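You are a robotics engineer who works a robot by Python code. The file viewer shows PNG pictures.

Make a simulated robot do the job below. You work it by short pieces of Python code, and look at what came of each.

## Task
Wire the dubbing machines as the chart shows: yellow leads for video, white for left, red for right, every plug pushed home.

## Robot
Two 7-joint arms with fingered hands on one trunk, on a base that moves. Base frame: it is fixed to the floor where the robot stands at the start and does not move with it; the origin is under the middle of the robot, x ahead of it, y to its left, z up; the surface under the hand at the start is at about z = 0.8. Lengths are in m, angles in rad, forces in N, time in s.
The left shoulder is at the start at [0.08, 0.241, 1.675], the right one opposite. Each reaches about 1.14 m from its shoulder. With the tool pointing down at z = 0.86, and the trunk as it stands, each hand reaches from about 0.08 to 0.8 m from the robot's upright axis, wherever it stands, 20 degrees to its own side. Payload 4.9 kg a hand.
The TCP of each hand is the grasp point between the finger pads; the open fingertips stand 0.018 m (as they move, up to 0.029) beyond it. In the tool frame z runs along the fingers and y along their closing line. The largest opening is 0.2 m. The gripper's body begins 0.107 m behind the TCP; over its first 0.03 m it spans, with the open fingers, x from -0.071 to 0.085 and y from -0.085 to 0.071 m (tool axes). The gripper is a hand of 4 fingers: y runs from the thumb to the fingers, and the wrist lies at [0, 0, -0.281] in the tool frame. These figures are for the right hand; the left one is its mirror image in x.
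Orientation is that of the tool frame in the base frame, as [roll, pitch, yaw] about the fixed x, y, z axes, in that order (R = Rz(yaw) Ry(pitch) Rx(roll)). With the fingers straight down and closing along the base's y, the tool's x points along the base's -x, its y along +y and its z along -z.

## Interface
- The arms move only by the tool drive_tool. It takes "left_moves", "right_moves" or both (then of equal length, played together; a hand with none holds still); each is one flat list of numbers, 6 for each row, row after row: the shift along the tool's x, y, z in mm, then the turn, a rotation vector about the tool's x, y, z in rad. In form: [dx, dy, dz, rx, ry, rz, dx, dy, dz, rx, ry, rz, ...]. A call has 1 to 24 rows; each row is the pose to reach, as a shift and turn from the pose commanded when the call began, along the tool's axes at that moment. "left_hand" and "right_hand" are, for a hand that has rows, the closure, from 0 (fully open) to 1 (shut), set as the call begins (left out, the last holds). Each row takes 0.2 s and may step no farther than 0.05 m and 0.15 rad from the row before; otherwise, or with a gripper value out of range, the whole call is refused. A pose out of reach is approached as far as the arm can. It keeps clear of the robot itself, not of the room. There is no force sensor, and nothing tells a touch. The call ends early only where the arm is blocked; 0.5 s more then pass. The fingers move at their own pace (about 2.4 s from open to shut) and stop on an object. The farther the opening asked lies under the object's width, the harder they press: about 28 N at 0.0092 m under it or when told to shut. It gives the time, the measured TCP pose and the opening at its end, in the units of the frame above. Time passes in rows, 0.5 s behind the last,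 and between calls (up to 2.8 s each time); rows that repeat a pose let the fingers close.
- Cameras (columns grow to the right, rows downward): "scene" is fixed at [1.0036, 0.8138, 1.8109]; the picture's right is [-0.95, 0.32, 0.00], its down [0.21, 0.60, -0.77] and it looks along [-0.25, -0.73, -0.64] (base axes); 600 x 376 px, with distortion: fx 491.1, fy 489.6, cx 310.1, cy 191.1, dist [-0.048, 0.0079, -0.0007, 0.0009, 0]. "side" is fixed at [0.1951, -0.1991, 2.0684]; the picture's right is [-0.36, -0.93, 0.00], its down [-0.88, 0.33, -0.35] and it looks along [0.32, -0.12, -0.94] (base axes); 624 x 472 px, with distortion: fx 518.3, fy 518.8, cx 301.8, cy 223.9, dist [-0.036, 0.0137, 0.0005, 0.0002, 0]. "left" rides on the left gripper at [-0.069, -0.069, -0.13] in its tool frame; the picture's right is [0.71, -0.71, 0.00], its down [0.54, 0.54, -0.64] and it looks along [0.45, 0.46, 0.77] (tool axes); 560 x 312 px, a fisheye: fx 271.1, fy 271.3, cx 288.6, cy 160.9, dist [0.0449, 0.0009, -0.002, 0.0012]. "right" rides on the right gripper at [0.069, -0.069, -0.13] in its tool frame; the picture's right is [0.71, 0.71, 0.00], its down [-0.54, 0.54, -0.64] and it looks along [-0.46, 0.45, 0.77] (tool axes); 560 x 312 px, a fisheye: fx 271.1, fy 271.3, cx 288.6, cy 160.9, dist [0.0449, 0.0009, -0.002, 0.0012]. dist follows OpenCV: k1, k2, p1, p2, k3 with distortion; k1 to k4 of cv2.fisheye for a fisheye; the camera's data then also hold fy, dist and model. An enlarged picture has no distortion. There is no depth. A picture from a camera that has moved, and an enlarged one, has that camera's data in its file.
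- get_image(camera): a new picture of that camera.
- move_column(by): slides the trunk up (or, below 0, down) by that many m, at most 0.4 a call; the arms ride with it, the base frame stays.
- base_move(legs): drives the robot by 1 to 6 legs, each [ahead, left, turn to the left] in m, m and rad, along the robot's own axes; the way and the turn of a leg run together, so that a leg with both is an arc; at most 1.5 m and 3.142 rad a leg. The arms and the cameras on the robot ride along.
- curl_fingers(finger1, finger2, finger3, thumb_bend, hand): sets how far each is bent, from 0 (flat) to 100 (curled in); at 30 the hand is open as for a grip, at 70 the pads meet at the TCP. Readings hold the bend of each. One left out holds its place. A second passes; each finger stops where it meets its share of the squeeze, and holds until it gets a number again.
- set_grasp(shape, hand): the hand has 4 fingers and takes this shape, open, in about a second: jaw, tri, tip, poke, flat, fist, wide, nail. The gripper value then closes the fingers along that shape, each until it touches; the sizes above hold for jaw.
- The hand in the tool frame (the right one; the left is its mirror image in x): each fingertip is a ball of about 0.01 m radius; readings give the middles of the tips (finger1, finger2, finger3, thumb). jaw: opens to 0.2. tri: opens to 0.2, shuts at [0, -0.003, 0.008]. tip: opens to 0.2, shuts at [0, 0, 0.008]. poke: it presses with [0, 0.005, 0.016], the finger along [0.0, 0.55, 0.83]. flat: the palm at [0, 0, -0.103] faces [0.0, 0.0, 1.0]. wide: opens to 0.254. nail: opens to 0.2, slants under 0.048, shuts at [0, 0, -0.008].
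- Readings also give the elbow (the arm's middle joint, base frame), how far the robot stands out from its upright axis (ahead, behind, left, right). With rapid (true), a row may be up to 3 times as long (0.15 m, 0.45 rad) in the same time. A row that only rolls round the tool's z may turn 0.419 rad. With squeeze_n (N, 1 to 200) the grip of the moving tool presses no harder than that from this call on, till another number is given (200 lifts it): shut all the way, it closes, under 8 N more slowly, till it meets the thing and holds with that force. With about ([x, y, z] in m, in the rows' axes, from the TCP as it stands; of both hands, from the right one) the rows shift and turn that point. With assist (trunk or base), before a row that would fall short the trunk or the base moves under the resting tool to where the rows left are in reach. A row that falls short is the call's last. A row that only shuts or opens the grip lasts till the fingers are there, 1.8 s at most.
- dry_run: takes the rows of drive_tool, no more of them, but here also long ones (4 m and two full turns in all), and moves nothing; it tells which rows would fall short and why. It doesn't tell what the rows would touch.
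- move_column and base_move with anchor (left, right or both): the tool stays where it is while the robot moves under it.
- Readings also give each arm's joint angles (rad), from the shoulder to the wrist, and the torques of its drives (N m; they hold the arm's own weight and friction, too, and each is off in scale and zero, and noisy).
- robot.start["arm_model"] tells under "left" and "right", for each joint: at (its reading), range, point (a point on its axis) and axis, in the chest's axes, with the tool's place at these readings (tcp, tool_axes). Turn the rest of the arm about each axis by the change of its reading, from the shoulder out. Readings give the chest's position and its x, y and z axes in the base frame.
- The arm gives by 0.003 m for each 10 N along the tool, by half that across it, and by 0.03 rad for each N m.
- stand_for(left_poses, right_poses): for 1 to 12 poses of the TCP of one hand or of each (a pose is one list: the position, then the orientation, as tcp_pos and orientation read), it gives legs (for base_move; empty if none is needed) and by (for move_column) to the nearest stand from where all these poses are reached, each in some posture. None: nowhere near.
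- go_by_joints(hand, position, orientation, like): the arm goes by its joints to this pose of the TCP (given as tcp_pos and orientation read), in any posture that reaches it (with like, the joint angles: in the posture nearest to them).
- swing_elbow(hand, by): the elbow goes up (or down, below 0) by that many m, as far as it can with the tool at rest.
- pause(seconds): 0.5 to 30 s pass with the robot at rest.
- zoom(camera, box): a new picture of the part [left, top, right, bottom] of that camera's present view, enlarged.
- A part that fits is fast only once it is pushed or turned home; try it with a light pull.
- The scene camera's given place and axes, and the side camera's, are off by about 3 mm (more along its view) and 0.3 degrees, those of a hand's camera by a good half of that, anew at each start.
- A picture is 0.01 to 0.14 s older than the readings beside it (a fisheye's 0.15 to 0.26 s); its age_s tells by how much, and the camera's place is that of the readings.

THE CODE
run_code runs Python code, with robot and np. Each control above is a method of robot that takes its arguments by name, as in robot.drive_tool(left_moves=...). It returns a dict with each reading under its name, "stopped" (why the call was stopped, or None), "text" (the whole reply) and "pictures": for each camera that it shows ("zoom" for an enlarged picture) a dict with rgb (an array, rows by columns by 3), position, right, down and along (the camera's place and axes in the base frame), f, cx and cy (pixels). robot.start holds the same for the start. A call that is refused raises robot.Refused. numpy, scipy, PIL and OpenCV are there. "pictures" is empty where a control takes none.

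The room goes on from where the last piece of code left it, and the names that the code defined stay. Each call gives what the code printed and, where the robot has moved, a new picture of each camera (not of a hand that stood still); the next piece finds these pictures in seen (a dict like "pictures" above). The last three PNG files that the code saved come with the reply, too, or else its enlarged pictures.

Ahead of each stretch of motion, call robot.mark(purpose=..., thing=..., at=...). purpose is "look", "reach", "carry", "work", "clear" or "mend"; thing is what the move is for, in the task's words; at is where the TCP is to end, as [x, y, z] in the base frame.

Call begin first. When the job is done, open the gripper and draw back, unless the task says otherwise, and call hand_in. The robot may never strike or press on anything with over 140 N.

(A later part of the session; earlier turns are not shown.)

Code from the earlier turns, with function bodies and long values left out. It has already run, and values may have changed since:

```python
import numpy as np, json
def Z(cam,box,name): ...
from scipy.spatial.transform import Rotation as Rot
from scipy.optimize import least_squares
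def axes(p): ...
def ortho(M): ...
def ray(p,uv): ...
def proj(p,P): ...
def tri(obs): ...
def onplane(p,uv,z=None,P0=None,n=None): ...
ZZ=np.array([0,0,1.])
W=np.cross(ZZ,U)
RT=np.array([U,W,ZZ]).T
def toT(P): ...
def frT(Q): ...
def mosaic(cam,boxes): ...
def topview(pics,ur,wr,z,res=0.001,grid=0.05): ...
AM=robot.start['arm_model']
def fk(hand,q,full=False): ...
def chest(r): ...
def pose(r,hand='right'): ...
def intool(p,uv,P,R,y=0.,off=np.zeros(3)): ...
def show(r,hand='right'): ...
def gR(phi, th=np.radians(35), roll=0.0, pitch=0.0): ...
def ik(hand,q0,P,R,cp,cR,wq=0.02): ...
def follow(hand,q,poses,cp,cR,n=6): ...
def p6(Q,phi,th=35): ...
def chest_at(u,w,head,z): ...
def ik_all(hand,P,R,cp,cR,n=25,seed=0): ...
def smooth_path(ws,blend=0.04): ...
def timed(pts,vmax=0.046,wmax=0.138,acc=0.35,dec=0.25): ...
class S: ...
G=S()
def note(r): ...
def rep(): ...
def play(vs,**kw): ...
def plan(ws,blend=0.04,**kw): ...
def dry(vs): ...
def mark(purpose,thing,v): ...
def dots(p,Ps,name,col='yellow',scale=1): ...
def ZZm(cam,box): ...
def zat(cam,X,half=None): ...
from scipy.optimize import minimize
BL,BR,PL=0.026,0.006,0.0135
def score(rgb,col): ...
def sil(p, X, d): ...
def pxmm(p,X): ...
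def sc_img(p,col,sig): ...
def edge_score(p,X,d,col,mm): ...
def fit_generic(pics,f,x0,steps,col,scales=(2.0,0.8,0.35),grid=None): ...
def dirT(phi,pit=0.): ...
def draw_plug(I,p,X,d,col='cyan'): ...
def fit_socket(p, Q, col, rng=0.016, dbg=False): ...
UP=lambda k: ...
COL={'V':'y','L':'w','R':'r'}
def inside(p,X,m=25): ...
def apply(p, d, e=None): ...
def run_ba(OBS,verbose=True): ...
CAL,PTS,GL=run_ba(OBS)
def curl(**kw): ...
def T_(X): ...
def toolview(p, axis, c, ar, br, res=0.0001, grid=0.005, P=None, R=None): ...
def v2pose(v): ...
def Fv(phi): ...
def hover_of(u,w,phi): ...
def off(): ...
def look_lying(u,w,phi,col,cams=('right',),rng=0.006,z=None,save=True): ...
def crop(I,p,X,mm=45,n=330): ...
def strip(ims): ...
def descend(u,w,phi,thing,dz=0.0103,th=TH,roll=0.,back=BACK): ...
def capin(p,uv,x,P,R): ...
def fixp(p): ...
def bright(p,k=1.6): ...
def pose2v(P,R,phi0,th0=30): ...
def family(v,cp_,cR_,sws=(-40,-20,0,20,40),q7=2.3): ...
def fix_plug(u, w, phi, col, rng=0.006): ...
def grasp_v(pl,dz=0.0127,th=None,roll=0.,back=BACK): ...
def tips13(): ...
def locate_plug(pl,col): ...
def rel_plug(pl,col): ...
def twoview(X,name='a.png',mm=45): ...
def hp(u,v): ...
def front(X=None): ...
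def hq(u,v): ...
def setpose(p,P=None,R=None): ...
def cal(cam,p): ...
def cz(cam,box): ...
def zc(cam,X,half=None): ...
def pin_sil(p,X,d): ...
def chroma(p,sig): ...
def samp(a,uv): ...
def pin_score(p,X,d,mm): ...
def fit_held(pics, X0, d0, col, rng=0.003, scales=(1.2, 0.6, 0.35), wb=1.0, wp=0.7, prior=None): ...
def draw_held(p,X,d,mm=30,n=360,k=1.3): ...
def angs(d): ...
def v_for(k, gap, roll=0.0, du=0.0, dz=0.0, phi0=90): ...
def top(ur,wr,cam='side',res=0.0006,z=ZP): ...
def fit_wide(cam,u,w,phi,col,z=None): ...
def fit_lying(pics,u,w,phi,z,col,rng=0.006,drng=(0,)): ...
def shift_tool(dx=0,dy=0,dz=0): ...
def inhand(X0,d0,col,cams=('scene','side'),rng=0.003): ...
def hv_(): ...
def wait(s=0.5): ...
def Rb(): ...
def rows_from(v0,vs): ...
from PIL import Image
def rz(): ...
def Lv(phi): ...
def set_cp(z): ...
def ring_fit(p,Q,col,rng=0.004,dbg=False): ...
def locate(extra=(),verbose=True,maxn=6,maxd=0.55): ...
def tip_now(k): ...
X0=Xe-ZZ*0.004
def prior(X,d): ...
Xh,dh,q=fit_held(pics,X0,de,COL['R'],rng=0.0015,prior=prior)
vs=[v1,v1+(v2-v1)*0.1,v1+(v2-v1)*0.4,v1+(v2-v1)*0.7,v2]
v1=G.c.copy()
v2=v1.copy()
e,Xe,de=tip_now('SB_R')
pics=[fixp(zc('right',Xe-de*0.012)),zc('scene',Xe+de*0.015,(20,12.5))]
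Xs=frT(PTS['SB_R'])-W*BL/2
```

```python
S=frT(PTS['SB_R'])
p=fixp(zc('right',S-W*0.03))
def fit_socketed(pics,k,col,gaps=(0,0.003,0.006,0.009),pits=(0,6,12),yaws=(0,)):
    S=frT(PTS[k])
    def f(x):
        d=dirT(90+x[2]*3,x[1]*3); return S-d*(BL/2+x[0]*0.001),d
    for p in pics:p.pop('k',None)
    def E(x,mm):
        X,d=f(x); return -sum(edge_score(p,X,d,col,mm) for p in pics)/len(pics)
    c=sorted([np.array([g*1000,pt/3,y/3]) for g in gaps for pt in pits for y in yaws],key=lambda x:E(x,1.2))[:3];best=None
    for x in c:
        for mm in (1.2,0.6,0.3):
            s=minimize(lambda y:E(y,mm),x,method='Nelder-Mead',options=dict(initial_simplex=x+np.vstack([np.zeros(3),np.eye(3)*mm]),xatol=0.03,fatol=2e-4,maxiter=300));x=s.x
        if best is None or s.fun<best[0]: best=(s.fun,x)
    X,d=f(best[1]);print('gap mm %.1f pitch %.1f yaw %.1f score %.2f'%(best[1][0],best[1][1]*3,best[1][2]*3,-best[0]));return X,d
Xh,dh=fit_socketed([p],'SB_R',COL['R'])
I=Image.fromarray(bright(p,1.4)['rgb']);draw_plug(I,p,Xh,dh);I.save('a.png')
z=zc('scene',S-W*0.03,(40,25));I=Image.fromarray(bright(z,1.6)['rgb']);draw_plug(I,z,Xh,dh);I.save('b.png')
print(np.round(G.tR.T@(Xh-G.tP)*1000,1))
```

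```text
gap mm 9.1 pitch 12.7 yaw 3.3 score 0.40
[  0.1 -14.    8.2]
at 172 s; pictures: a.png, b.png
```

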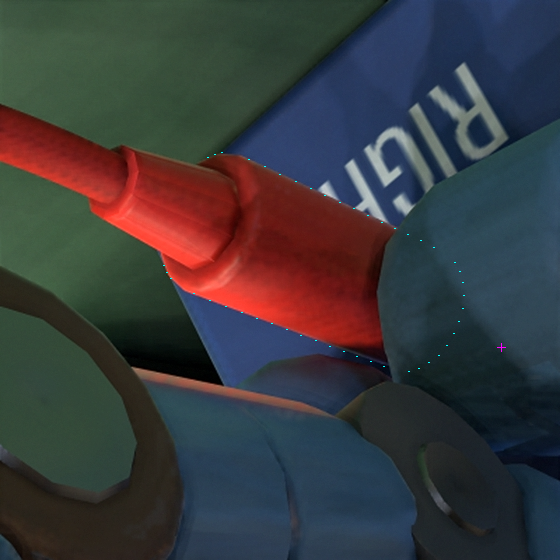

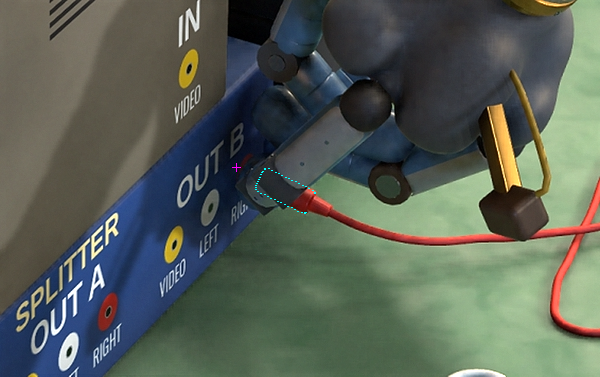

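```python
G.off=G.t-G.c
mark('mend','red lead, first plug, grip anew',G.c)
v=G.c.copy(); v[1]-=0.0005
play([v],squeeze_n=1)
curl(finger1=65,finger3=65)
set_cp(0.008)
Pp=toT(Xh-dh*0.004)
tgt=np.r_[Pp,91.5,45,0]
cmd=tgt-np.r_[G.off[:3],0,0,0]
print(G.c,cmd)
mid=G.c.copy(); mid[1]-=0.012; mid[2]+=0.002; mid[4]=41
play(plan([mid,cmd],blend=0.006,vmax=0.008,wmax=0.04)); print(rz())
locate()
p=fixp(zc('right',Xh))
Xh,dh=fit_socketed([p],'SB_R',COL['R'],gaps=(0.007,0.009,0.011),pits=(10,15,20))
I=Image.fromarray(bright(p,1.4)['rgb']);draw_plug(I,p,Xh,dh);I.save('a.png')
z=zc('scene',S-W*0.03,(40,25));I=Image.fromarray(bright(z,1.6)['rgb']);draw_plug(I,z,Xh,dh);I.save('b.png')
print(np.round(G.tR.T@(Xh-G.tP)*1000,1),G.t,toT(Xh))
```

```text
t 172.9 stopped None | cmd [ 0.4909 -0.0108  0.848 ] [92.5 39.   0. ] | meas-cmd mm [ 5.  -1.1 -0.6] deg [ 0.1   0.19 -0.29]
  tips [-0.0007, -0.0237, -0.0655] [-0.0006, 0.019, -0.0232] q [-0.197, -0.597, 1.347, 1.761, 0.794, -0.949, -0.349] tau [-0.75, -12.64, 8.53, 10.59, 0.6, 1.26, 0.08] elbow [ 0.38 -0.59  1.09] chest z 1.4596
t 174.2 bend [71.0, 100.0, 72.0, 86.0] tips [[0.0136, -0.0004, -0.0005], [0.0003, -0.0238, -0.066], [-0.0136, -0.0002, -0.0025], [0.0003, 0.0193, -0.0226]] None
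[ 0.4907 -0.0051  0.8409 92.466  39.0314 -0.    ] [ 0.4913 -0.0191  0.831  91.5    45.      0.    ]
t 176.1 stopped None | cmd [ 0.4913 -0.0191  0.831 ] [91.5 45.   0. ] | meas-cmd mm [ 4.5 -0.9 -1.1] deg [0.04 0.01 0.17]
  tips [-0.0007, -0.0232, -0.0662] [0.0003, 0.0193, -0.0226] q [-0.058, -0.583, 1.246, 1.752, 0.867, -0.813, -0.452] tau [-0.4, -11.98, 8.61, 11.02, 0.5, 1.09, 0.13] elbow [ 0.36 -0.61  1.08] chest z 1.4596
(0.014499999999999999, 0.0012000000000000001, 0.0027999999999999995)
locate ['SB_V', 'SA_R', 'RB_V'] true-meas [ 1.6 -1.2  1.1] true-cmd [ 6.1 -2.1 -0. ] [ 0.05 -0.03 -0.32] res mm 5.2
gap mm 10.2 pitch 9.6 yaw 3.6 score 0.20
[0.3 2.2 9.3] [ 0.4974 -0.0212  0.831  91.5532 44.9743 -0.3246] [ 0.497  -0.0187  0.8317]
at 176 s; pictures: scene, right, side, a.png, b.png
```

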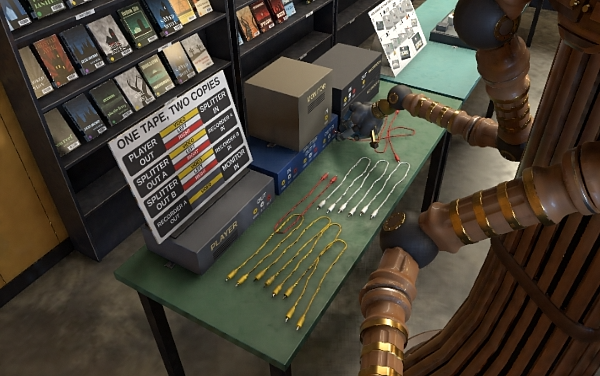

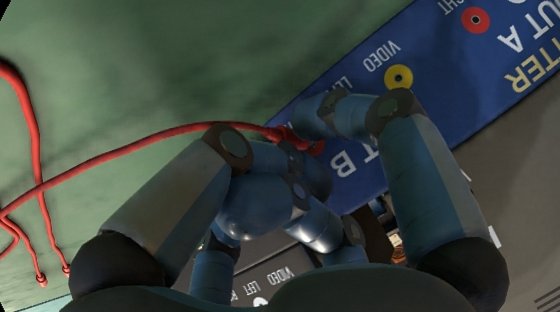

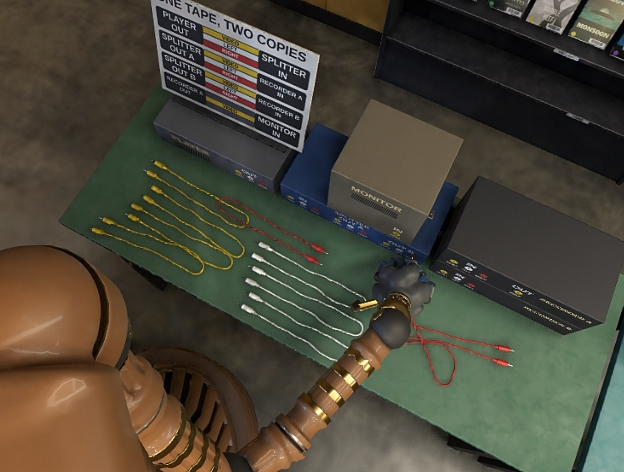

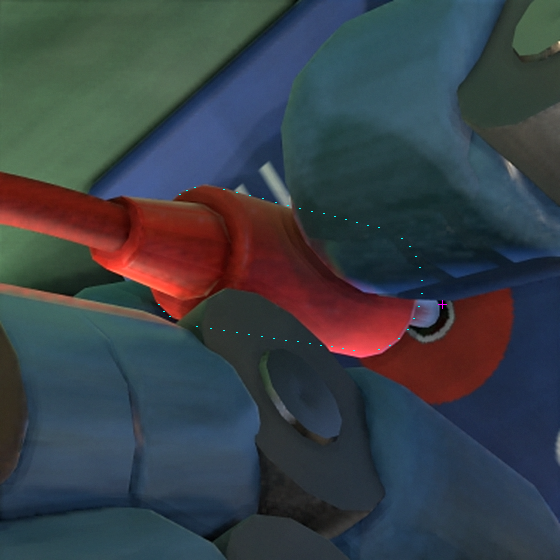

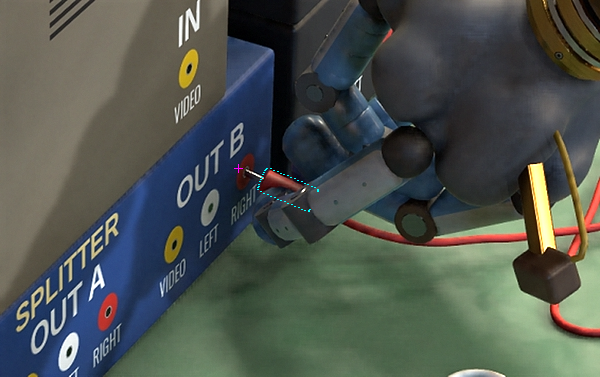

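```python
print(G.r['right_fingertips'],G.r['right_bend'])
r=robot.get_image(camera='right'); print(r['text'][:200]); print([k for k in r.keys()])
p=fixp(cz('right',[225,70,385,200])); Image.fromarray(bright(p,1.5)['rgb']).save('a.png')
```

```text
[[0.0173, 0.0, 0.0035], [-0.0007, -0.0232, -0.0662], [-0.0117, -0.0005, -0.0011], [0.0003, 0.0193, -0.0226]] [69.0, 100.0, 72.0, 87.0]
taken
['stopped', 'text', 'taken', 'pictures']
at 176 s; pictures: a.png
```

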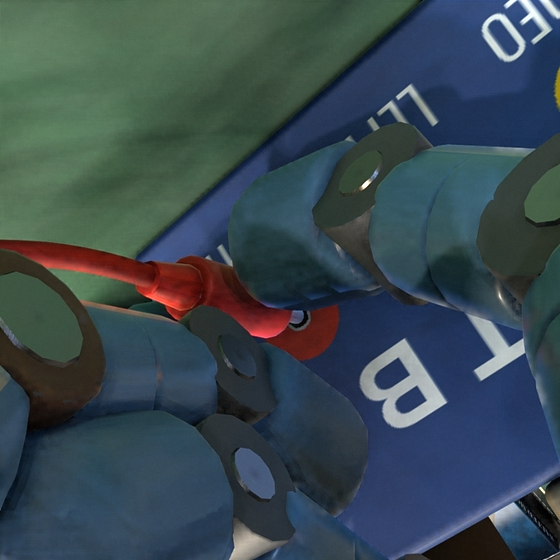

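```python
play([G.c.copy()],squeeze_n=200)
curl(finger1=65,finger3=65); print(rz())
def locate_ok():
    locate()
    bad=[o for o in G.obs if 0]
locate()
p=fixp(zc('right',Xh))
z=zc('scene',S-W*0.02,(20,12.5))
Xh,dh=fit_socketed([p],'SB_R',COL['R'],gaps=(0.007,0.009,0.011),pits=(10,15,20))
I=Image.fromarray(bright(p,1.4)['rgb']);draw_plug(I,p,Xh,dh);I.save('a.png')
I=Image.fromarray(bright(z,1.6)['rgb']);draw_plug(I,z,Xh,dh);I.save('b.png')
print(np.round(G.tR.T@(Xh-G.tP)*1000,1),G.t,toT(Xh))
```

```text
t 176.8 stopped None | cmd [ 0.4913 -0.0191  0.831 ] [91.5 45.   0. ] | meas-cmd mm [ 4.1 -0.7 -1.3] deg [0.04 0.01 0.17]
  tips [0.0, -0.0239, -0.0653] [0.0001, 0.0207, -0.0217] q [-0.058, -0.583, 1.246, 1.752, 0.866, -0.813, -0.452] tau [0.03, -11.52, 9.14, 10.93, 0.53, 1.31, 0.09] elbow [ 0.36 -0.62  1.08] chest z 1.4595
t 178.4 bend [65.0, 100.0, 65.0, 86.0] tips [[0.022, 0.0, 0.0073], [0.0, -0.0239, -0.0653], [-0.0232, -0.0011, 0.0078], [0.0002, 0.0201, -0.023]] None
(0.0226, 0.007549999999999999, -0.0005999999999999998)
locate ['SB_V', 'SB_R', 'SA_R', 'RB_V'] true-meas [ 1.1  1.  -0.6] true-cmd [ 5.2  0.2 -1.9] [0.22 0.   0.11] res mm 1.55
gap mm 105.7 pitch -11.3 yaw -21.2 score 0.25
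[ 45.7 -38.6 -72.4] [ 0.4966 -0.0189  0.8292 91.7206 45.0044  0.1087] [ 0.4535 -0.1044  0.8587]
at 178 s; pictures: scene, right, side, a.png, b.png
```

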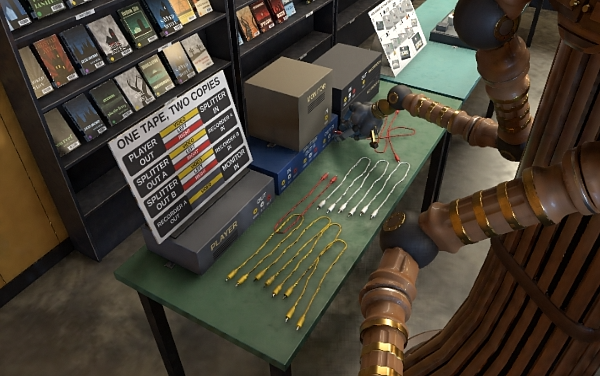

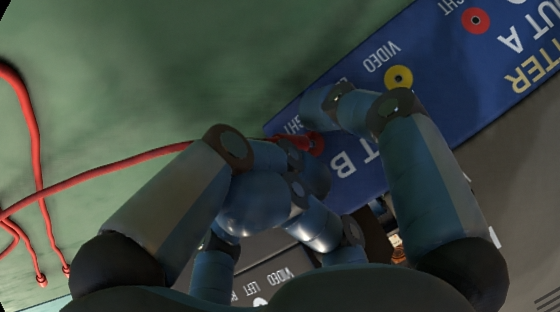

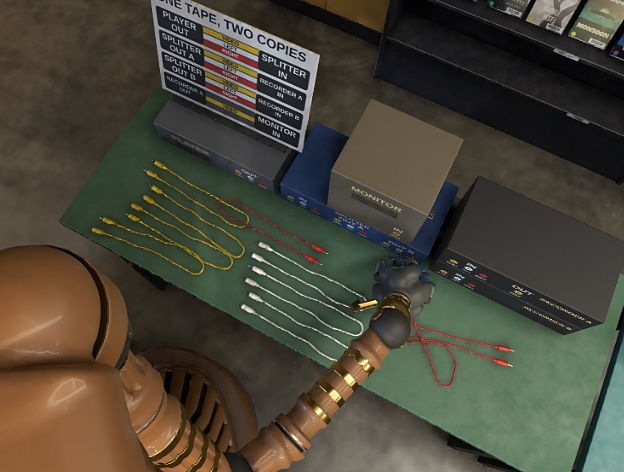

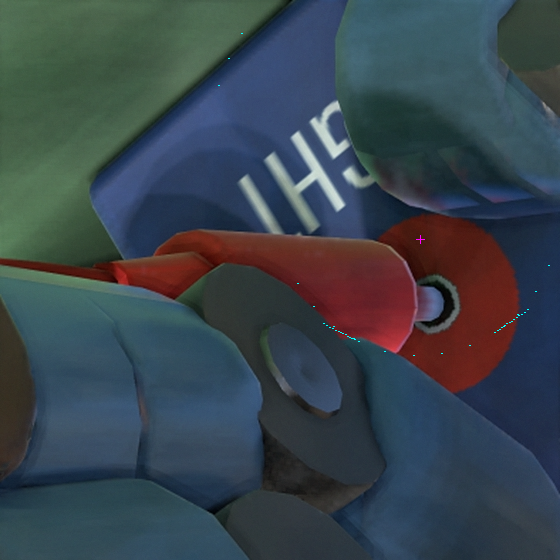

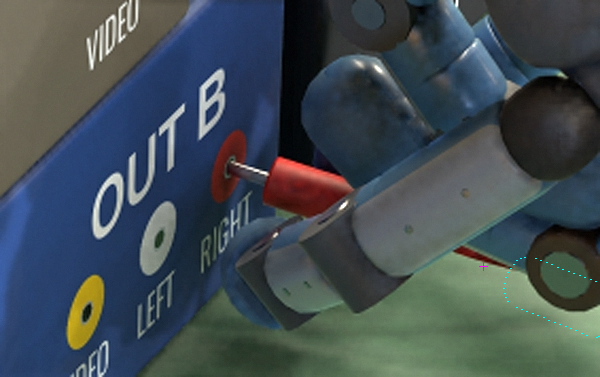

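```python
def fit_socketed(pics,k,col,gaps=(0,0.003,0.006,0.009),pits=(0,6,12),yaws=(0,),wp=0.5):
    S=frT(PTS[k])
    def f(x):
        d=dirT(90+x[2]*3,x[1]*3); return S-d*(BL/2+x[0]*0.001),d
    for p in pics:p.pop('k',None)
    def E(x,mm):
        if not(-4<x[0]<16 and abs(x[1])<12 and abs(x[2])<12): return 1
        X,d=f(x); return -sum(edge_score(p,X,d,col,mm) for p in pics)/len(pics)
    c=sorted([np.array([g*1000,pt/3,y/3]) for g in gaps for pt in pits for y in yaws],key=lambda x:E(x,1.2))[:3];best=None
    for x in c:
        for mm in (1.2,0.6,0.3):
            s=minimize(lambda y:E(y,mm),x,method='Nelder-Mead',options=dict(initial_simplex=x+np.vstack([np.zeros(3),np.eye(3)*mm]),xatol=0.03,fatol=2e-4,maxiter=300));x=s.x
        if best is None or s.fun<best[0]: best=(s.fun,x)
    X,d=f(best[1]);G.sock=(best[1][0],best[1][1]*3,best[1][2]*3,-best[0]);print('gap mm %.1f pitch %.1f yaw %.1f score %.2f'%G.sock);return X,d
Xh,dh=fit_socketed([p,z],'SB_R',COL['R'],gaps=(0.007,0.009,0.011),pits=(0,5,10,15),yaws=(5,10,15,20))
I=Image.fromarray(bright(p,1.4)['rgb']);draw_plug(I,p,Xh,dh);I.save('a.png')
I=Image.fromarray(bright(z,1.6)['rgb']);draw_plug(I,z,Xh,dh);I.save('b.png')
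print(np.round(G.tR.T@(Xh-G.tP)*1000,1),G.t,toT(Xh))
for o in G.obs:
    print(o[3],np.round(ring_fit(fixp(o[0]),PTS[o[3]],o[3][-1])[0]-PTS[o[3]],4))
```

```text
gap mm 11.9 pitch 4.2 yaw 5.1 score 0.27
[-1.2  2.   3.6] [ 0.4966 -0.0189  0.8292 91.7206 45.0044  0.1087] [ 0.4978 -0.0206  0.8337]
SB_V [-0.      0.      0.0002]
SB_R [-0.0006  0.      0.0003]
SA_R [ 0.0001  0.     -0.    ]
RB_V [ 0.0017  0.     -0.0009]
at 178 s; pictures: a.png, b.png
```

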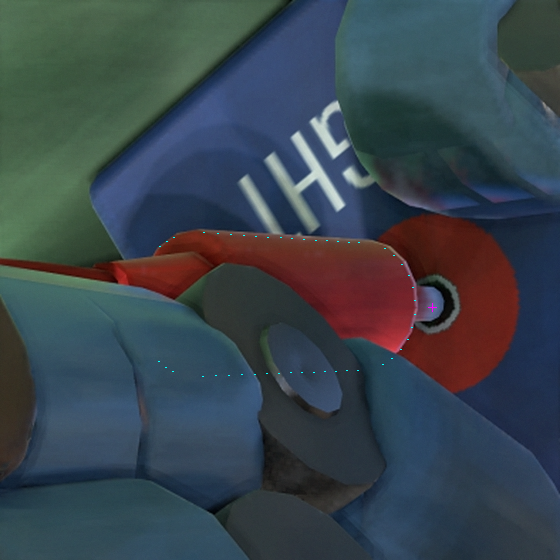

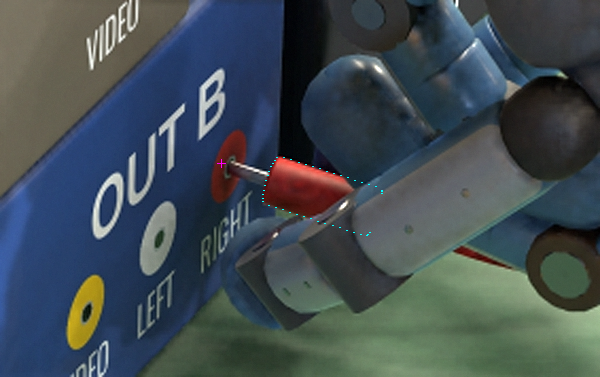

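```python
Pp=toT(Xh-dh*0.003)
v=G.c.copy(); v[:3]+=Pp-G.t[:3]+[0,0,-0.0005]; v[3]=93
print(v-G.c)
mark('mend','red lead, first plug, grip anew',v)
play(plan([v],vmax=0.006))
curl(finger1=70,finger3=70); print(rz())
locate()
p=fixp(zc('right',Xh))
z=zc('scene',S-W*0.02,(20,12.5))
Xh,dh=fit_socketed([p,z],'SB_R',COL['R'],gaps=(0.009,0.011,0.013),pits=(0,5),yaws=(0,5))
I=Image.fromarray(bright(p,1.4)['rgb']);draw_plug(I,p,Xh,dh);I.save('a.png')
I=Image.fromarray(bright(z,1.6)['rgb']);draw_plug(I,z,Xh,dh);I.save('b.png')
print(np.round(G.tR.T@(Xh-G.tP)*1000,1),G.t,toT(Xh))
```

```text
[ 0.0015 -0.0046  0.0038  1.5     0.      0.    ]
t 179.7 stopped None | cmd [ 0.4929 -0.0237  0.8348] [93. 45.  0.] | meas-cmd mm [ 4.8 -2.2 -1.7] deg [-0.09  0.13 -0.29]
  tips [0.0, -0.0239, -0.0653] [0.0002, 0.0201, -0.023] q [-0.059, -0.604, 1.243, 1.756, 0.899, -0.81, -0.482] tau [0.41, -12.51, 9.49, 10.91, 0.59, 1.34, 0.07] elbow [ 0.37 -0.62  1.08] chest z 1.4596
t 181.0 bend [67.0, 100.0, 67.0, 85.0] tips [[0.013, 0.0, 0.0105], [0.0004, -0.0247, -0.0653], [-0.0136, -0.0003, 0.0109], [0.0002, 0.0201, -0.023]] None
(0.0133, 0.010700000000000001, -0.0002999999999999999)
locate ['M_V', 'SB_V', 'SB_L', 'SB_R', 'SA_R', 'RB_V'] true-meas [ 0.8  0.4 -0.2] true-cmd [ 5.5 -1.8 -1.4] [ 0.1  -0.08 -0.49] res mm 2.3
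gap mm 11.6 pitch 9.3 yaw 4.5 score 0.29
[ 0.6  2.5 13.2] [ 0.4984 -0.0255  0.8334 93.1034 44.9186 -0.4939] [ 0.4975 -0.0201  0.8315]
at 181 s; pictures: scene, right, side, a.png, b.png
```

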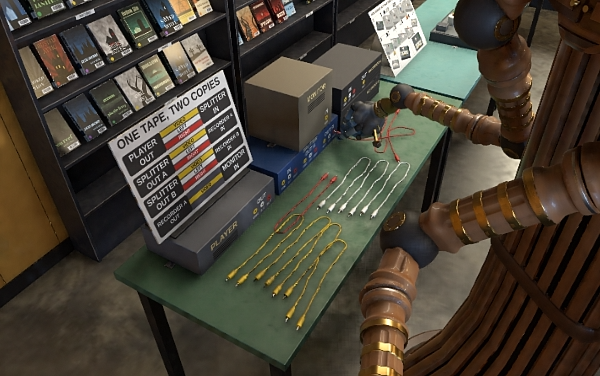

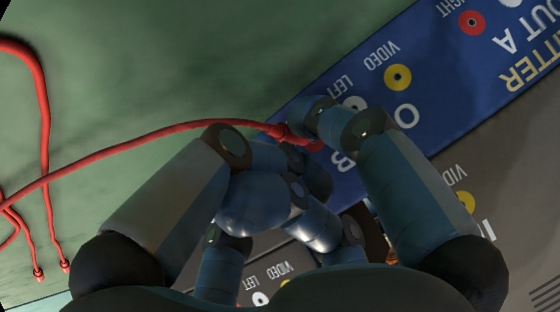

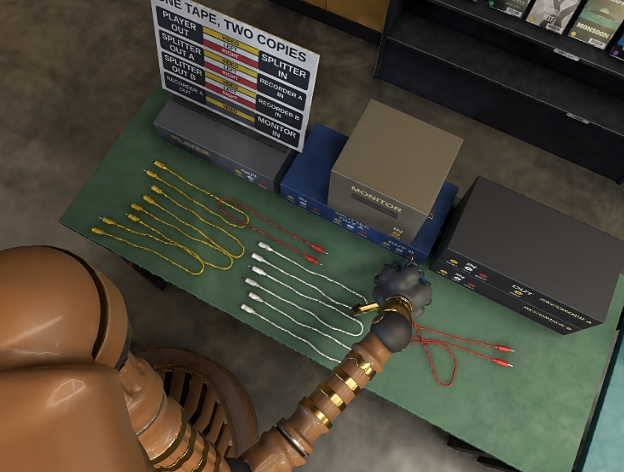

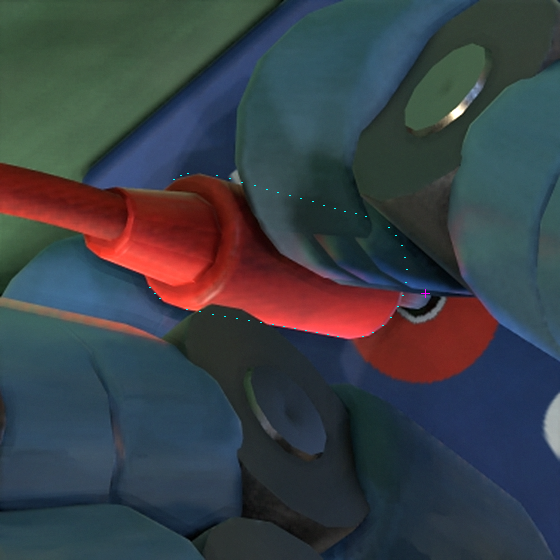

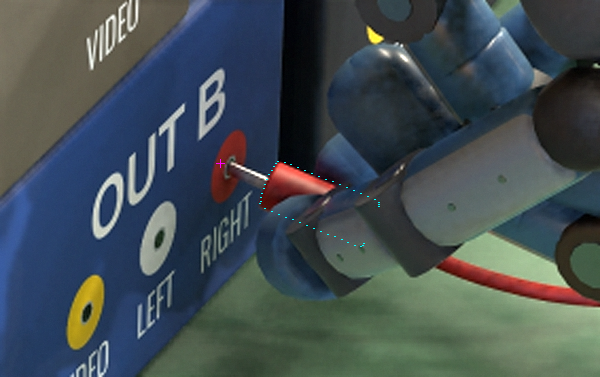

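```python
G.Xt=G.tR.T@(Xh-G.tP); G.dt=G.tR.T@dh; G.off=G.t-G.c
o=np.r_[G.off[:3],0,0,0]
va=v_for('SB_R',-0.003)-o; vb=v_for('SB_R',-0.0150)-o
print(G.c,va,vb)
mark('work','red lead, first plug, push home',vb)
vs=list(plan([va],vmax=0.004,wmax=0.05))+[va+(vb-va)*s for s in (0.2,0.45,0.7,0.9,1,1)]
play(vs); print(rz())
locate(); e,Xe,de=tip_now('SB_R')
p=fixp(zc('right',Xe))
z=zc('scene',S-W*0.02,(20,12.5))
Xh,dh=fit_socketed([p,z],'SB_R',COL['R'],gaps=(0,0.003,0.006,0.009),pits=(0,5),yaws=(0,))
I=Image.fromarray(bright(p,1.4)['rgb']);draw_plug(I,p,Xh,dh);I.save('a.png')
I=Image.fromarray(bright(z,1.6)['rgb']);draw_plug(I,z,Xh,dh);I.save('b.png')
print(np.round(G.tR.T@(Xh-G.tP)*1000,1),G.t,toT(Xh))
```

```text
[ 0.4929 -0.0237  0.8348 93.     45.      0.    ] [ 0.4906 -0.0227  0.8397 88.6724 35.5777  0.    ] [ 0.4906 -0.0107  0.8397 88.6724 35.5777  0.    ]
t 184.1 stopped None | cmd [ 0.4906 -0.0107  0.8397] [88.7 35.6  0. ] | meas-cmd mm [ 4.7 -2.  -2.4] deg [ 0.11 -0.13  0.11]
  tips [0.0001, -0.0241, -0.0651] [0.0007, 0.0204, -0.0218] q [-0.209, -0.578, 1.363, 1.785, 0.703, -1.035, -0.237] tau [-1.54, -12.13, 10.34, 13.69, 0.41, 3.23, 0.05] elbow [ 0.38 -0.58  1.08] chest z 1.4595
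(0.0132, 0.0083, 9.99999999999994e-05)
locate ['M_V', 'SB_V', 'SB_L'] true-meas [0.9 0.4 0.5] true-cmd [ 5.6 -1.6 -1.9] [ 0.1  -0.13  0.07] res mm 0.17
tip-socket mm [-0.  15.2 -0.6] [90.1 -0.1]
gap mm 5.4 pitch -0.9 yaw -0.1 score 0.13
[ 0.6 -2.8  8.5] [ 0.4961 -0.0123  0.8378 88.7752 35.4448  0.0737] [ 0.4955 -0.0142  0.8358]
at 184 s; pictures: scene, right, side, a.png, b.png
```

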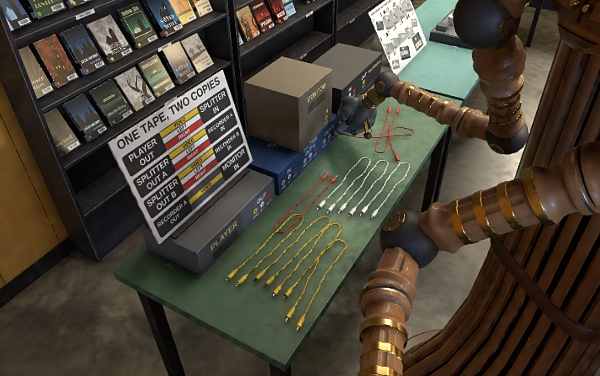

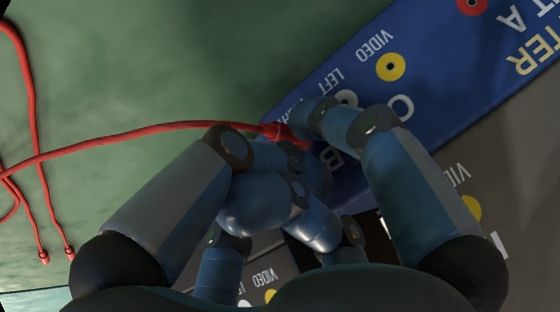

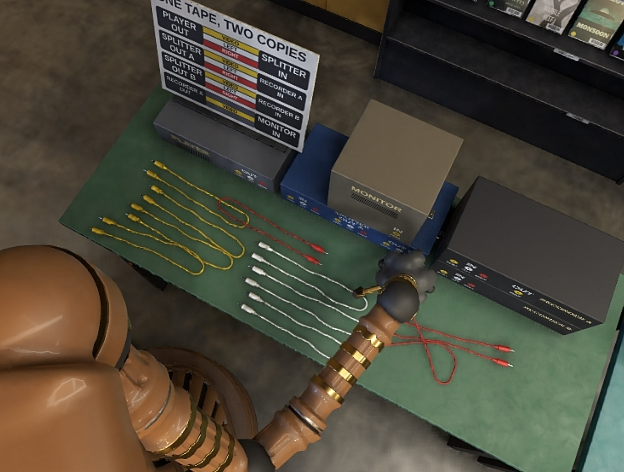

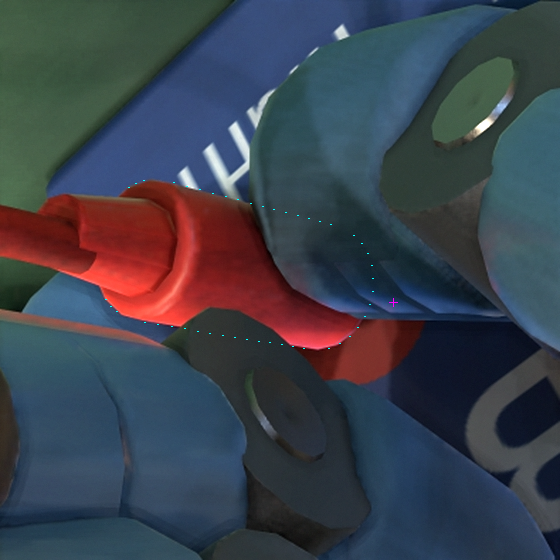

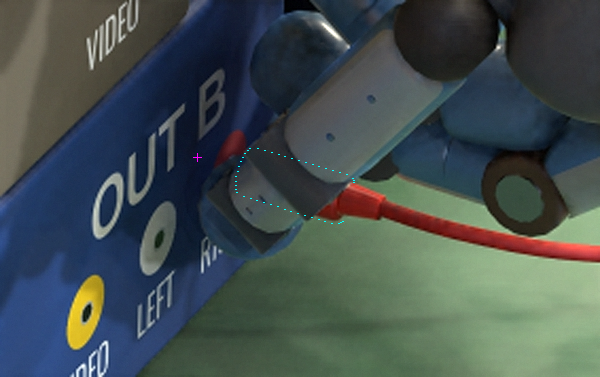

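```python
print(len(G.log))
for l in G.log[-22:]: print(l[4],np.round(l[1],3),l[2],l[3])
Image.new('RGB',(8,8)).save('a.png')
```

```text
137
149.6 [  0.499  -0.138   0.813 146.198  38.021  -0.   ] [-0.33, -0.859, 1.347, 1.435, 1.559, -1.222, -1.548] [-0.08, -22.71, 11.2, 6.55, 0.83, 0.31, 0.09]
150.6 [  0.5    -0.138   0.813 146.198  38.021  -0.115] [-0.33, -0.859, 1.347, 1.435, 1.559, -1.22, -1.548] [0.18, -22.11, 10.77, 6.95, 0.87, 0.08, 0.08]
151.1 [  0.5    -0.138   0.813 146.198  38.021  -0.115] [-0.33, -0.859, 1.347, 1.435, 1.559, -1.22, -1.548] [0.05, -21.94, 10.73, 6.72, 0.91, 0.05, 0.1]
153.1 [  0.502  -0.138   0.843 146.198  38.021  -0.115] [-0.311, -0.887, 1.358, 1.503, 1.564, -1.244, -1.497] [-0.17, -23.29, 12.32, 6.85, 1.29, 0.05, 0.03]
154.8 [  0.504  -0.14    0.813 145.854  38.136  -0.057] [-0.325, -0.857, 1.353, 1.431, 1.56, -1.225, -1.552] [0.68, -22.61, 10.24, 6.59, 0.59, -0.06, 0.15]
155.7 [  0.505  -0.14    0.813 145.854  38.136  -0.057] [-0.323, -0.857, 1.353, 1.431, 1.56, -1.225, -1.552] [-0.14, -21.43, 9.52, 5.46, 0.28, 0.0, 0.08]
160.0 [  0.503  -0.139   0.841 145.854  37.964   0.172] [-0.307, -0.883, 1.361, 1.499, 1.562, -1.248, -1.499] [0.31, -22.41, 12.25, 7.04, 1.31, 0.09, 0.04]
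161.7 [  0.503  -0.138   0.811 146.77   38.136   0.172] [-0.335, -0.862, 1.363, 1.421, 1.567, -1.244, -1.566] [0.29, -22.57, 10.23, 6.04, 0.33, 0.13, 0.13]
162.6 [  0.503  -0.138   0.811 146.77   38.136   0.172] [-0.335, -0.862, 1.363, 1.421, 1.567, -1.244, -1.566] [-0.08, -22.26, 10.38, 6.18, 0.59, 0.12, 0.1]
164.6 [  0.504  -0.138   0.84  146.828  38.136   0.172] [-0.316, -0.89, 1.372, 1.489, 1.573, -1.267, -1.517] [-0.07, -23.48, 12.38, 7.0, 1.35, 0.02, 0.04]
167.7 [ 0.496 -0.045  0.842 92.569 39.224 -0.172] [-0.079, -0.618, 1.258, 1.805, 0.817, -0.935, -0.38] [0.65, -12.97, 9.45, 11.17, 0.4, 1.26, 0.12]
169.4 [ 0.496 -0.03   0.843 92.626 39.11  -0.172] [-0.133, -0.606, 1.3, 1.782, 0.808, -0.941, -0.368] [0.77, -12.82, 9.45, 11.26, 0.4, 1.35, 0.08]
170.6 [ 0.497 -0.022  0.847 92.741 39.052 -0.172] [-0.166, -0.604, 1.326, 1.775, 0.803, -0.949, -0.358] [-0.54, -12.45, 9.89, 11.55, 0.51, 1.6, 0.14]
171.8 [ 0.496 -0.012  0.847 92.569 39.224 -0.286] [-0.197, -0.597, 1.349, 1.761, 0.794, -0.949, -0.349] [-0.56, -12.36, 8.54, 10.78, 0.47, 1.34, 0.13]
172.9 [ 0.496 -0.012  0.847 92.569 39.224 -0.286] [-0.197, -0.597, 1.347, 1.761, 0.794, -0.949, -0.349] [-0.75, -12.64, 8.53, 10.59, 0.6, 1.26, 0.08]
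174.2 [ 0.496 -0.012  0.847 92.569 39.224 -0.172] [-0.197, -0.597, 1.349, 1.761, 0.796, -0.949, -0.349] [0.29, -13.87, 9.64, 10.91, 0.37, 1.22, 0.08]
176.1 [ 0.496 -0.02   0.83  91.537 45.011  0.172] [-0.058, -0.583, 1.246, 1.752, 0.867, -0.813, -0.452] [-0.4, -11.98, 8.61, 11.02, 0.5, 1.09, 0.13]
176.8 [ 0.495 -0.02   0.83  91.537 45.011  0.172] [-0.058, -0.583, 1.246, 1.752, 0.866, -0.813, -0.452] [0.03, -11.52, 9.14, 10.93, 0.53, 1.31, 0.09]
178.4 [ 0.496 -0.02   0.83  91.537 45.011  0.172] [-0.058, -0.583, 1.246, 1.752, 0.866, -0.813, -0.452] [0.31, -11.8, 9.28, 11.07, 0.48, 1.36, 0.07]
179.7 [ 0.498 -0.026  0.833 92.912 45.126 -0.286] [-0.059, -0.604, 1.243, 1.756, 0.899, -0.81, -0.482] [0.41, -12.51, 9.49, 10.91, 0.59, 1.34, 0.07]
181.0 [ 0.498 -0.026  0.834 93.027 44.954 -0.229] [-0.058, -0.606, 1.241, 1.758, 0.899, -0.812, -0.482] [-1.16, -11.69, 9.43, 11.79, 0.75, 1.83, 0.08]
184.1 [ 0.495 -0.013  0.837 88.787 35.443  0.115] [-0.209, -0.578, 1.363, 1.785, 0.703, -1.035, -0.237] [-1.54, -12.13, 10.34, 13.69, 0.41, 3.23, 0.05]
at 184 s; pictures: a.png
```

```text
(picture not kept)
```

```python
def links(q,hand='right'):
    m=AM[hand]; R=np.eye(3); t=np.zeros(3); pts=[];axs=[];Rs=[]
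    for i in range(7):
        a=np.array(m['axis'][i]);a=a/np.linalg.norm(a);p=np.array(m['point'][i])
        pts.append(R@p+t);axs.append(R@a)
        Ri=Rot.from_rotvec(a*(q[i]-m['at'][i])).as_matrix(); ti=p-Ri@p
        t=R@ti+t; R=R@Ri; Rs.append(R)
    return np.array(pts),np.array(axs),Rs,R@np.array(m['tcp'])+t
def greg(q):
    pts,axs,Rs,P=links(q);A=np.zeros((7,28))
    for i in range(7):
        for j in range(i,7):
            A[i,3*j:3*j+3]=np.cross(ZZ,axs[i])@Rs[j]*9.81
        A[i,21+i]=1
    return A
SIG=np.array([0.5,0.6,0.5,0.35,0.08,0.1,0.04])
def gfit():
    seenq={};
    for l in G.log: seenq.setdefault(tuple(np.round(l[2],2)),[]).append(l)
    Q=[np.mean([l[2] for l in ls],0) for ls in seenq.values()];T=[np.mean([l[3] for l in ls],0) for ls in seenq.values()]
    A=np.array([greg(q) for q in Q]);T=np.array(T)
    def res(x): return np.r_[((np.einsum('nij,j->ni',A,x[:28])*(1+x[28:])-T)/SIG).ravel(),x[:21]/0.8,x[21:28]/SIG,x[28:]/0.04]
    s=least_squares(res,np.zeros(35),loss='cauchy',f_scale=1.0,x0=None) if False else None
    x=np.r_[np.linalg.lstsq(np.vstack([(A/SIG[None,:,None]).reshape(-1,28),np.eye(28)*1.0]),np.r_[(T/SIG).ravel(),np.zeros(28)],rcond=None)[0],np.zeros(7)]
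    x=least_squares(res,x,loss='cauchy',f_scale=1.0).x; G.gx=x
    r=res(x)[:7*len(Q)].reshape(-1,7)*SIG; print(len(Q),'median abs res',np.round(np.median(np.abs(r),0),2))
gfit()
def force(q=None,tau=None):
    q=G.r['right_joint angles'] if q is None else q; tau=G.r['right_joint torques'] if tau is None else tau
    pts,axs,Rs,P=links(q); d=np.array(tau)/(1+G.gx[28:])-greg(q)@G.gx[:28]
    J=np.cross(axs,P-pts)
    F=np.linalg.lstsq(J/SIG[:,None],d/SIG,rcond=None)[0]
    return F@RT     # force that the hand puts on the world, table axes (base heading as at the start)
for l in G.log[-22:]: print(l[4],np.round(l[1],3),np.round(force(l[2],l[3]),1))
Image.new('RGB',(8,8)).save('a.png')
```

```text
55 median abs res [0.19 0.3  0.22 0.22 0.07 0.05 0.02]
149.6 [  0.499  -0.138   0.813 146.198  38.021  -0.   ] [ 0.6  0.6 -1.8]
150.6 [  0.5    -0.138   0.813 146.198  38.021  -0.115] [-0.2  0.  -1.8]
151.1 [  0.5    -0.138   0.813 146.198  38.021  -0.115] [-0.4  0.  -1.9]
153.1 [  0.502  -0.138   0.843 146.198  38.021  -0.115] [ 0.  -0.5  0.9]
154.8 [  0.504  -0.14    0.813 145.854  38.136  -0.057] [ 0.2 -0.8 -2.6]
155.7 [  0.505  -0.14    0.813 145.854  38.136  -0.057] [-0.3 -0.1 -5.6]
160.0 [  0.503  -0.139   0.841 145.854  37.964   0.172] [-0.2 -0.3  0.6]
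161.7 [  0.503  -0.138   0.811 146.77   38.136   0.172] [ 0.5 -0.1 -4.2]
162.6 [  0.503  -0.138   0.811 146.77   38.136   0.172] [ 0.   0.2 -3.6]
164.6 [  0.504  -0.138   0.84  146.828  38.136   0.172] [-0.1 -0.5  1.1]
167.7 [ 0.496 -0.045  0.842 92.569 39.224 -0.172] [ 0.1 -0.6  0.8]
169.4 [ 0.496 -0.03   0.843 92.626 39.11  -0.172] [ 0.1 -0.1  0.6]
170.6 [ 0.497 -0.022  0.847 92.741 39.052 -0.172] [-0.1  1.6  0.3]
171.8 [ 0.496 -0.012  0.847 92.569 39.224 -0.286] [-0.4  2.1 -1.9]
172.9 [ 0.496 -0.012  0.847 92.569 39.224 -0.286] [-0.8  1.8 -1.8]
174.2 [ 0.496 -0.012  0.847 92.569 39.224 -0.172] [ 0.1 -0.3  0.1]
176.1 [ 0.496 -0.02   0.83  91.537 45.011  0.172] [-0.5 -0.3 -0.7]
176.8 [ 0.495 -0.02   0.83  91.537 45.011  0.172] [-0.1  0.4 -0.4]
178.4 [ 0.496 -0.02   0.83  91.537 45.011  0.172] [0.2 0.  0. ]
179.7 [ 0.498 -0.026  0.833 92.912 45.126 -0.286] [-0.1 -0.4  0.4]
181.0 [ 0.498 -0.026  0.834 93.027 44.954 -0.229] [-0.3  2.6  0.3]
184.1 [ 0.495 -0.013  0.837 88.787 35.443  0.115] [1.3 7.3 2.2]
at 184 s; pictures: a.png
```

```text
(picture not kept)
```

```python
G.off=G.t-G.c
curl(finger1=66.5,finger3=66.5); print(force())
v=G.c.copy(); v[:3]=np.array([PTS['SB_R'][0],PTS['SB_R'][1]-0.0054-BL-0.0095,PTS['SB_R'][2]+0.0005])-G.off[:3]; v[3]=90; v[4]=38
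mark('work','red lead, first plug, push home',v)
play(plan([v],vmax=0.012)); print(rz(),force())
locate()
p=fixp(zc('right',S-W*0.02))
z=zc('scene',S-W*0.02,(20,12.5))
Xh,dh=fit_socketed([p,z],'SB_R',COL['R'],gaps=(0,0.003,0.006,0.009),pits=(0,5),yaws=(0,))
I=Image.fromarray(bright(p,1.4)['rgb']);draw_plug(I,p,Xh,dh);I.save('a.png')
I=Image.fromarray(bright(z,1.6)['rgb']);draw_plug(I,z,Xh,dh);I.save('b.png')
print(np.round(G.tR.T@(Xh-G.tP)*1000,1),G.t,toT(Xh))
```

```text
t 185.4 bend [66.0, 100.0, 66.0, 85.0] tips [[0.0201, 0.0006, 0.0077], [-0.0006, -0.0248, -0.0656], [-0.0192, 0.0001, 0.0078], [-0.0007, 0.0198, -0.0241]] None
[ 0.1505 -0.1265 -0.1702]
t 187.1 stopped None | cmd [ 0.49   -0.0352  0.8379] [90. 38.  0.] | meas-cmd mm [ 4.9 -1.8 -0.2] deg [0.05 0.08 0.11]
  tips [-0.0005, -0.0236, -0.0648] [0.0001, 0.0198, -0.0214] q [-0.087, -0.597, 1.271, 1.817, 0.759, -0.969, -0.311] tau [-0.21, -12.92, 9.6, 10.86, 0.43, 1.14, 0.06] elbow [ 0.37 -0.61  1.08] chest z 1.4596
(0.01965, 0.00775, 0.00045000000000000075) [-0.2236 -0.5644  0.2287]
locate ['SB_V', 'SA_R', 'SB_R', 'RB_V', 'RA_L'] true-meas [-0.1  0.5 -1.3] true-cmd [ 4.8 -1.3 -1.5] [0.   0.01 0.14] res mm 1.99
gap mm 6.3 pitch -8.0 yaw -7.2 score 0.29
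[ 1.6 18.1 19.9] [ 0.4948 -0.0365  0.8364 90.0018 38.0069  0.1378] [ 0.4932 -0.0149  0.8382]
at 187 s; pictures: scene, right, side, a.png, b.png
```

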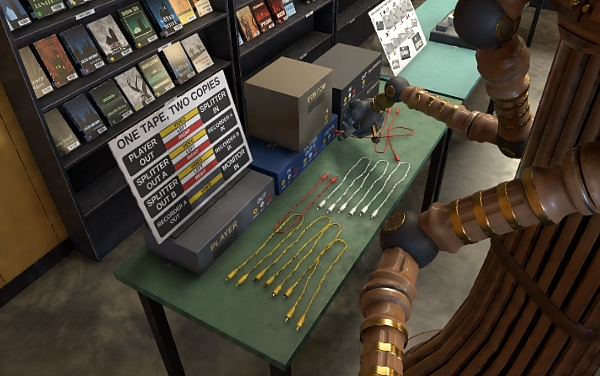

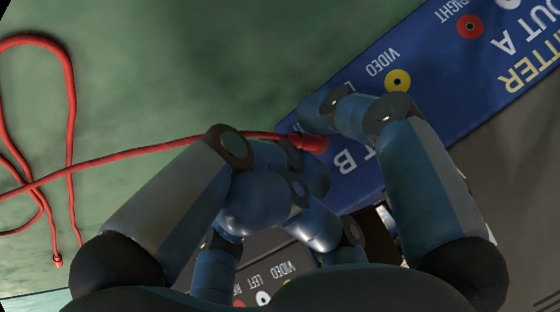

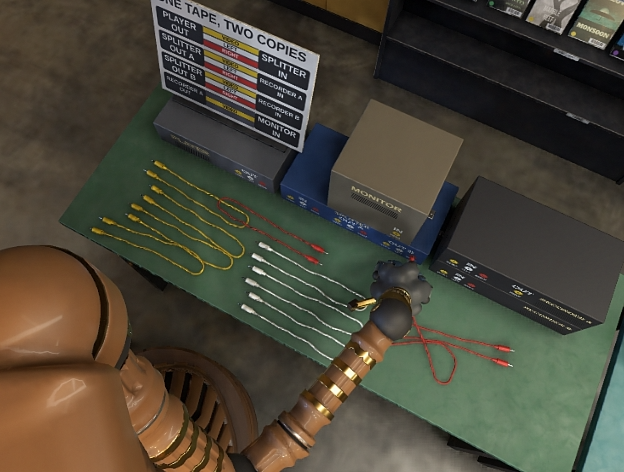

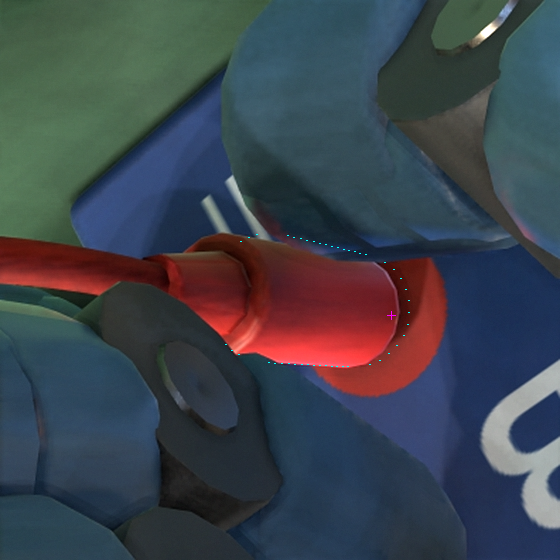

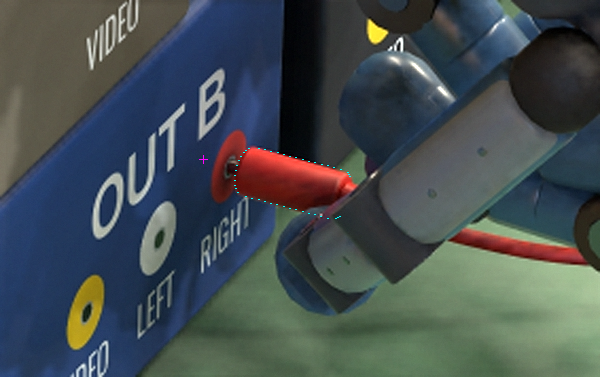

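```python
curl(finger1=70,finger3=70); print(rz(),force())
v0=G.c.copy()
def look_sock(k,col,save=True):
    S=frT(PTS[k]); p=fixp(zc('right',S-W*0.02)); z=zc('scene',S-W*0.02,(20,12.5))
    Xh,dh=fit_socketed([p,z],k,col,gaps=(0,0.002,0.004,0.006,0.009),pits=(0,),yaws=(0,))
    a=Image.fromarray(bright(p,1.4)['rgb']);draw_plug(a,p,Xh,dh)
    b=Image.fromarray(bright(z,1.6)['rgb']);draw_plug(b,z,Xh,dh)
    strip([a,b]).save('a.png'); return Xh,dh
for dw in (0.005,0.009):
    v=v0.copy(); v[:3]+=[0.0008,dw,0]
    play([(G.c+v)/2,v,v]); print(dw,rz(),'F',np.round(force(),1))
locate(); Xh,dh=look_sock('SB_R',COL['R'])
print(np.round(G.tR.T@(Xh-G.tP)*1000,1),G.t,toT(Xh))
```

```text
t 188.4 bend [69.0, 100.0, 69.0, 87.0] tips [[0.0105, -0.0002, 0.0091], [-0.0005, -0.0236, -0.0648], [-0.0113, 0.0004, 0.0094], [0.0004, 0.0196, -0.0223]] None
(0.0109, 0.009250000000000001, -0.0003999999999999993) [ 0.1842  3.0236 -1.477 ]
t 189.3 stopped None | cmd [ 0.4908 -0.0302  0.8379] [90. 38.  0.] | meas-cmd mm [ 3.3 -4.3 -1. ] deg [ 0.1  -0.15  0.11]
  tips [-0.0005, -0.0236, -0.0648] [0.0004, 0.0196, -0.0223] q [-0.103, -0.595, 1.283, 1.81, 0.757, -0.974, -0.307] tau [-2.02, -10.03, 9.52, 12.49, 0.37, 2.81, 0.12] elbow [ 0.37 -0.61  1.08] chest z 1.4603
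0.005 (0.010950000000000001, 0.008150000000000001, -0.0012500000000000002) F [ 1.4  7.9 -1. ]
t 190.3 stopped None | cmd [ 0.4908 -0.0262  0.8379] [90. 38.  0.] | meas-cmd mm [ 6.1 -5.4 -2.1] deg [ 0.05 -0.27  0.17]
  tips [-0.0005, -0.0236, -0.0648] [-0.0002, 0.0201, -0.0209] q [-0.113, -0.593, 1.292, 1.805, 0.756, -0.976, -0.305] tau [-3.03, -9.75, 9.25, 14.03, 1.03, 3.27, 0.08] elbow [ 0.37 -0.6   1.08] chest z 1.4602
0.009 (0.01195, 0.0085, 0.0017499999999999998) F [-0.5  8.6  1.5]
locate ['M_V', 'SB_V', 'SB_L', 'SB_R', 'SA_R', 'RB_V'] true-meas [-0.1 -0.3  0. ] true-cmd [ 6.  -5.7 -2.1] [-0.25 -0.29  0.02] res mm 4.15
gap mm 5.2 pitch -3.4 yaw -3.7 score 0.25
[ 2.4 14.6 18.2] [ 0.4968 -0.0318  0.8358 89.7542 37.7131  0.0176] [ 0.4944 -0.014   0.8366]
at 190 s; pictures: scene, right, side, a.png
```

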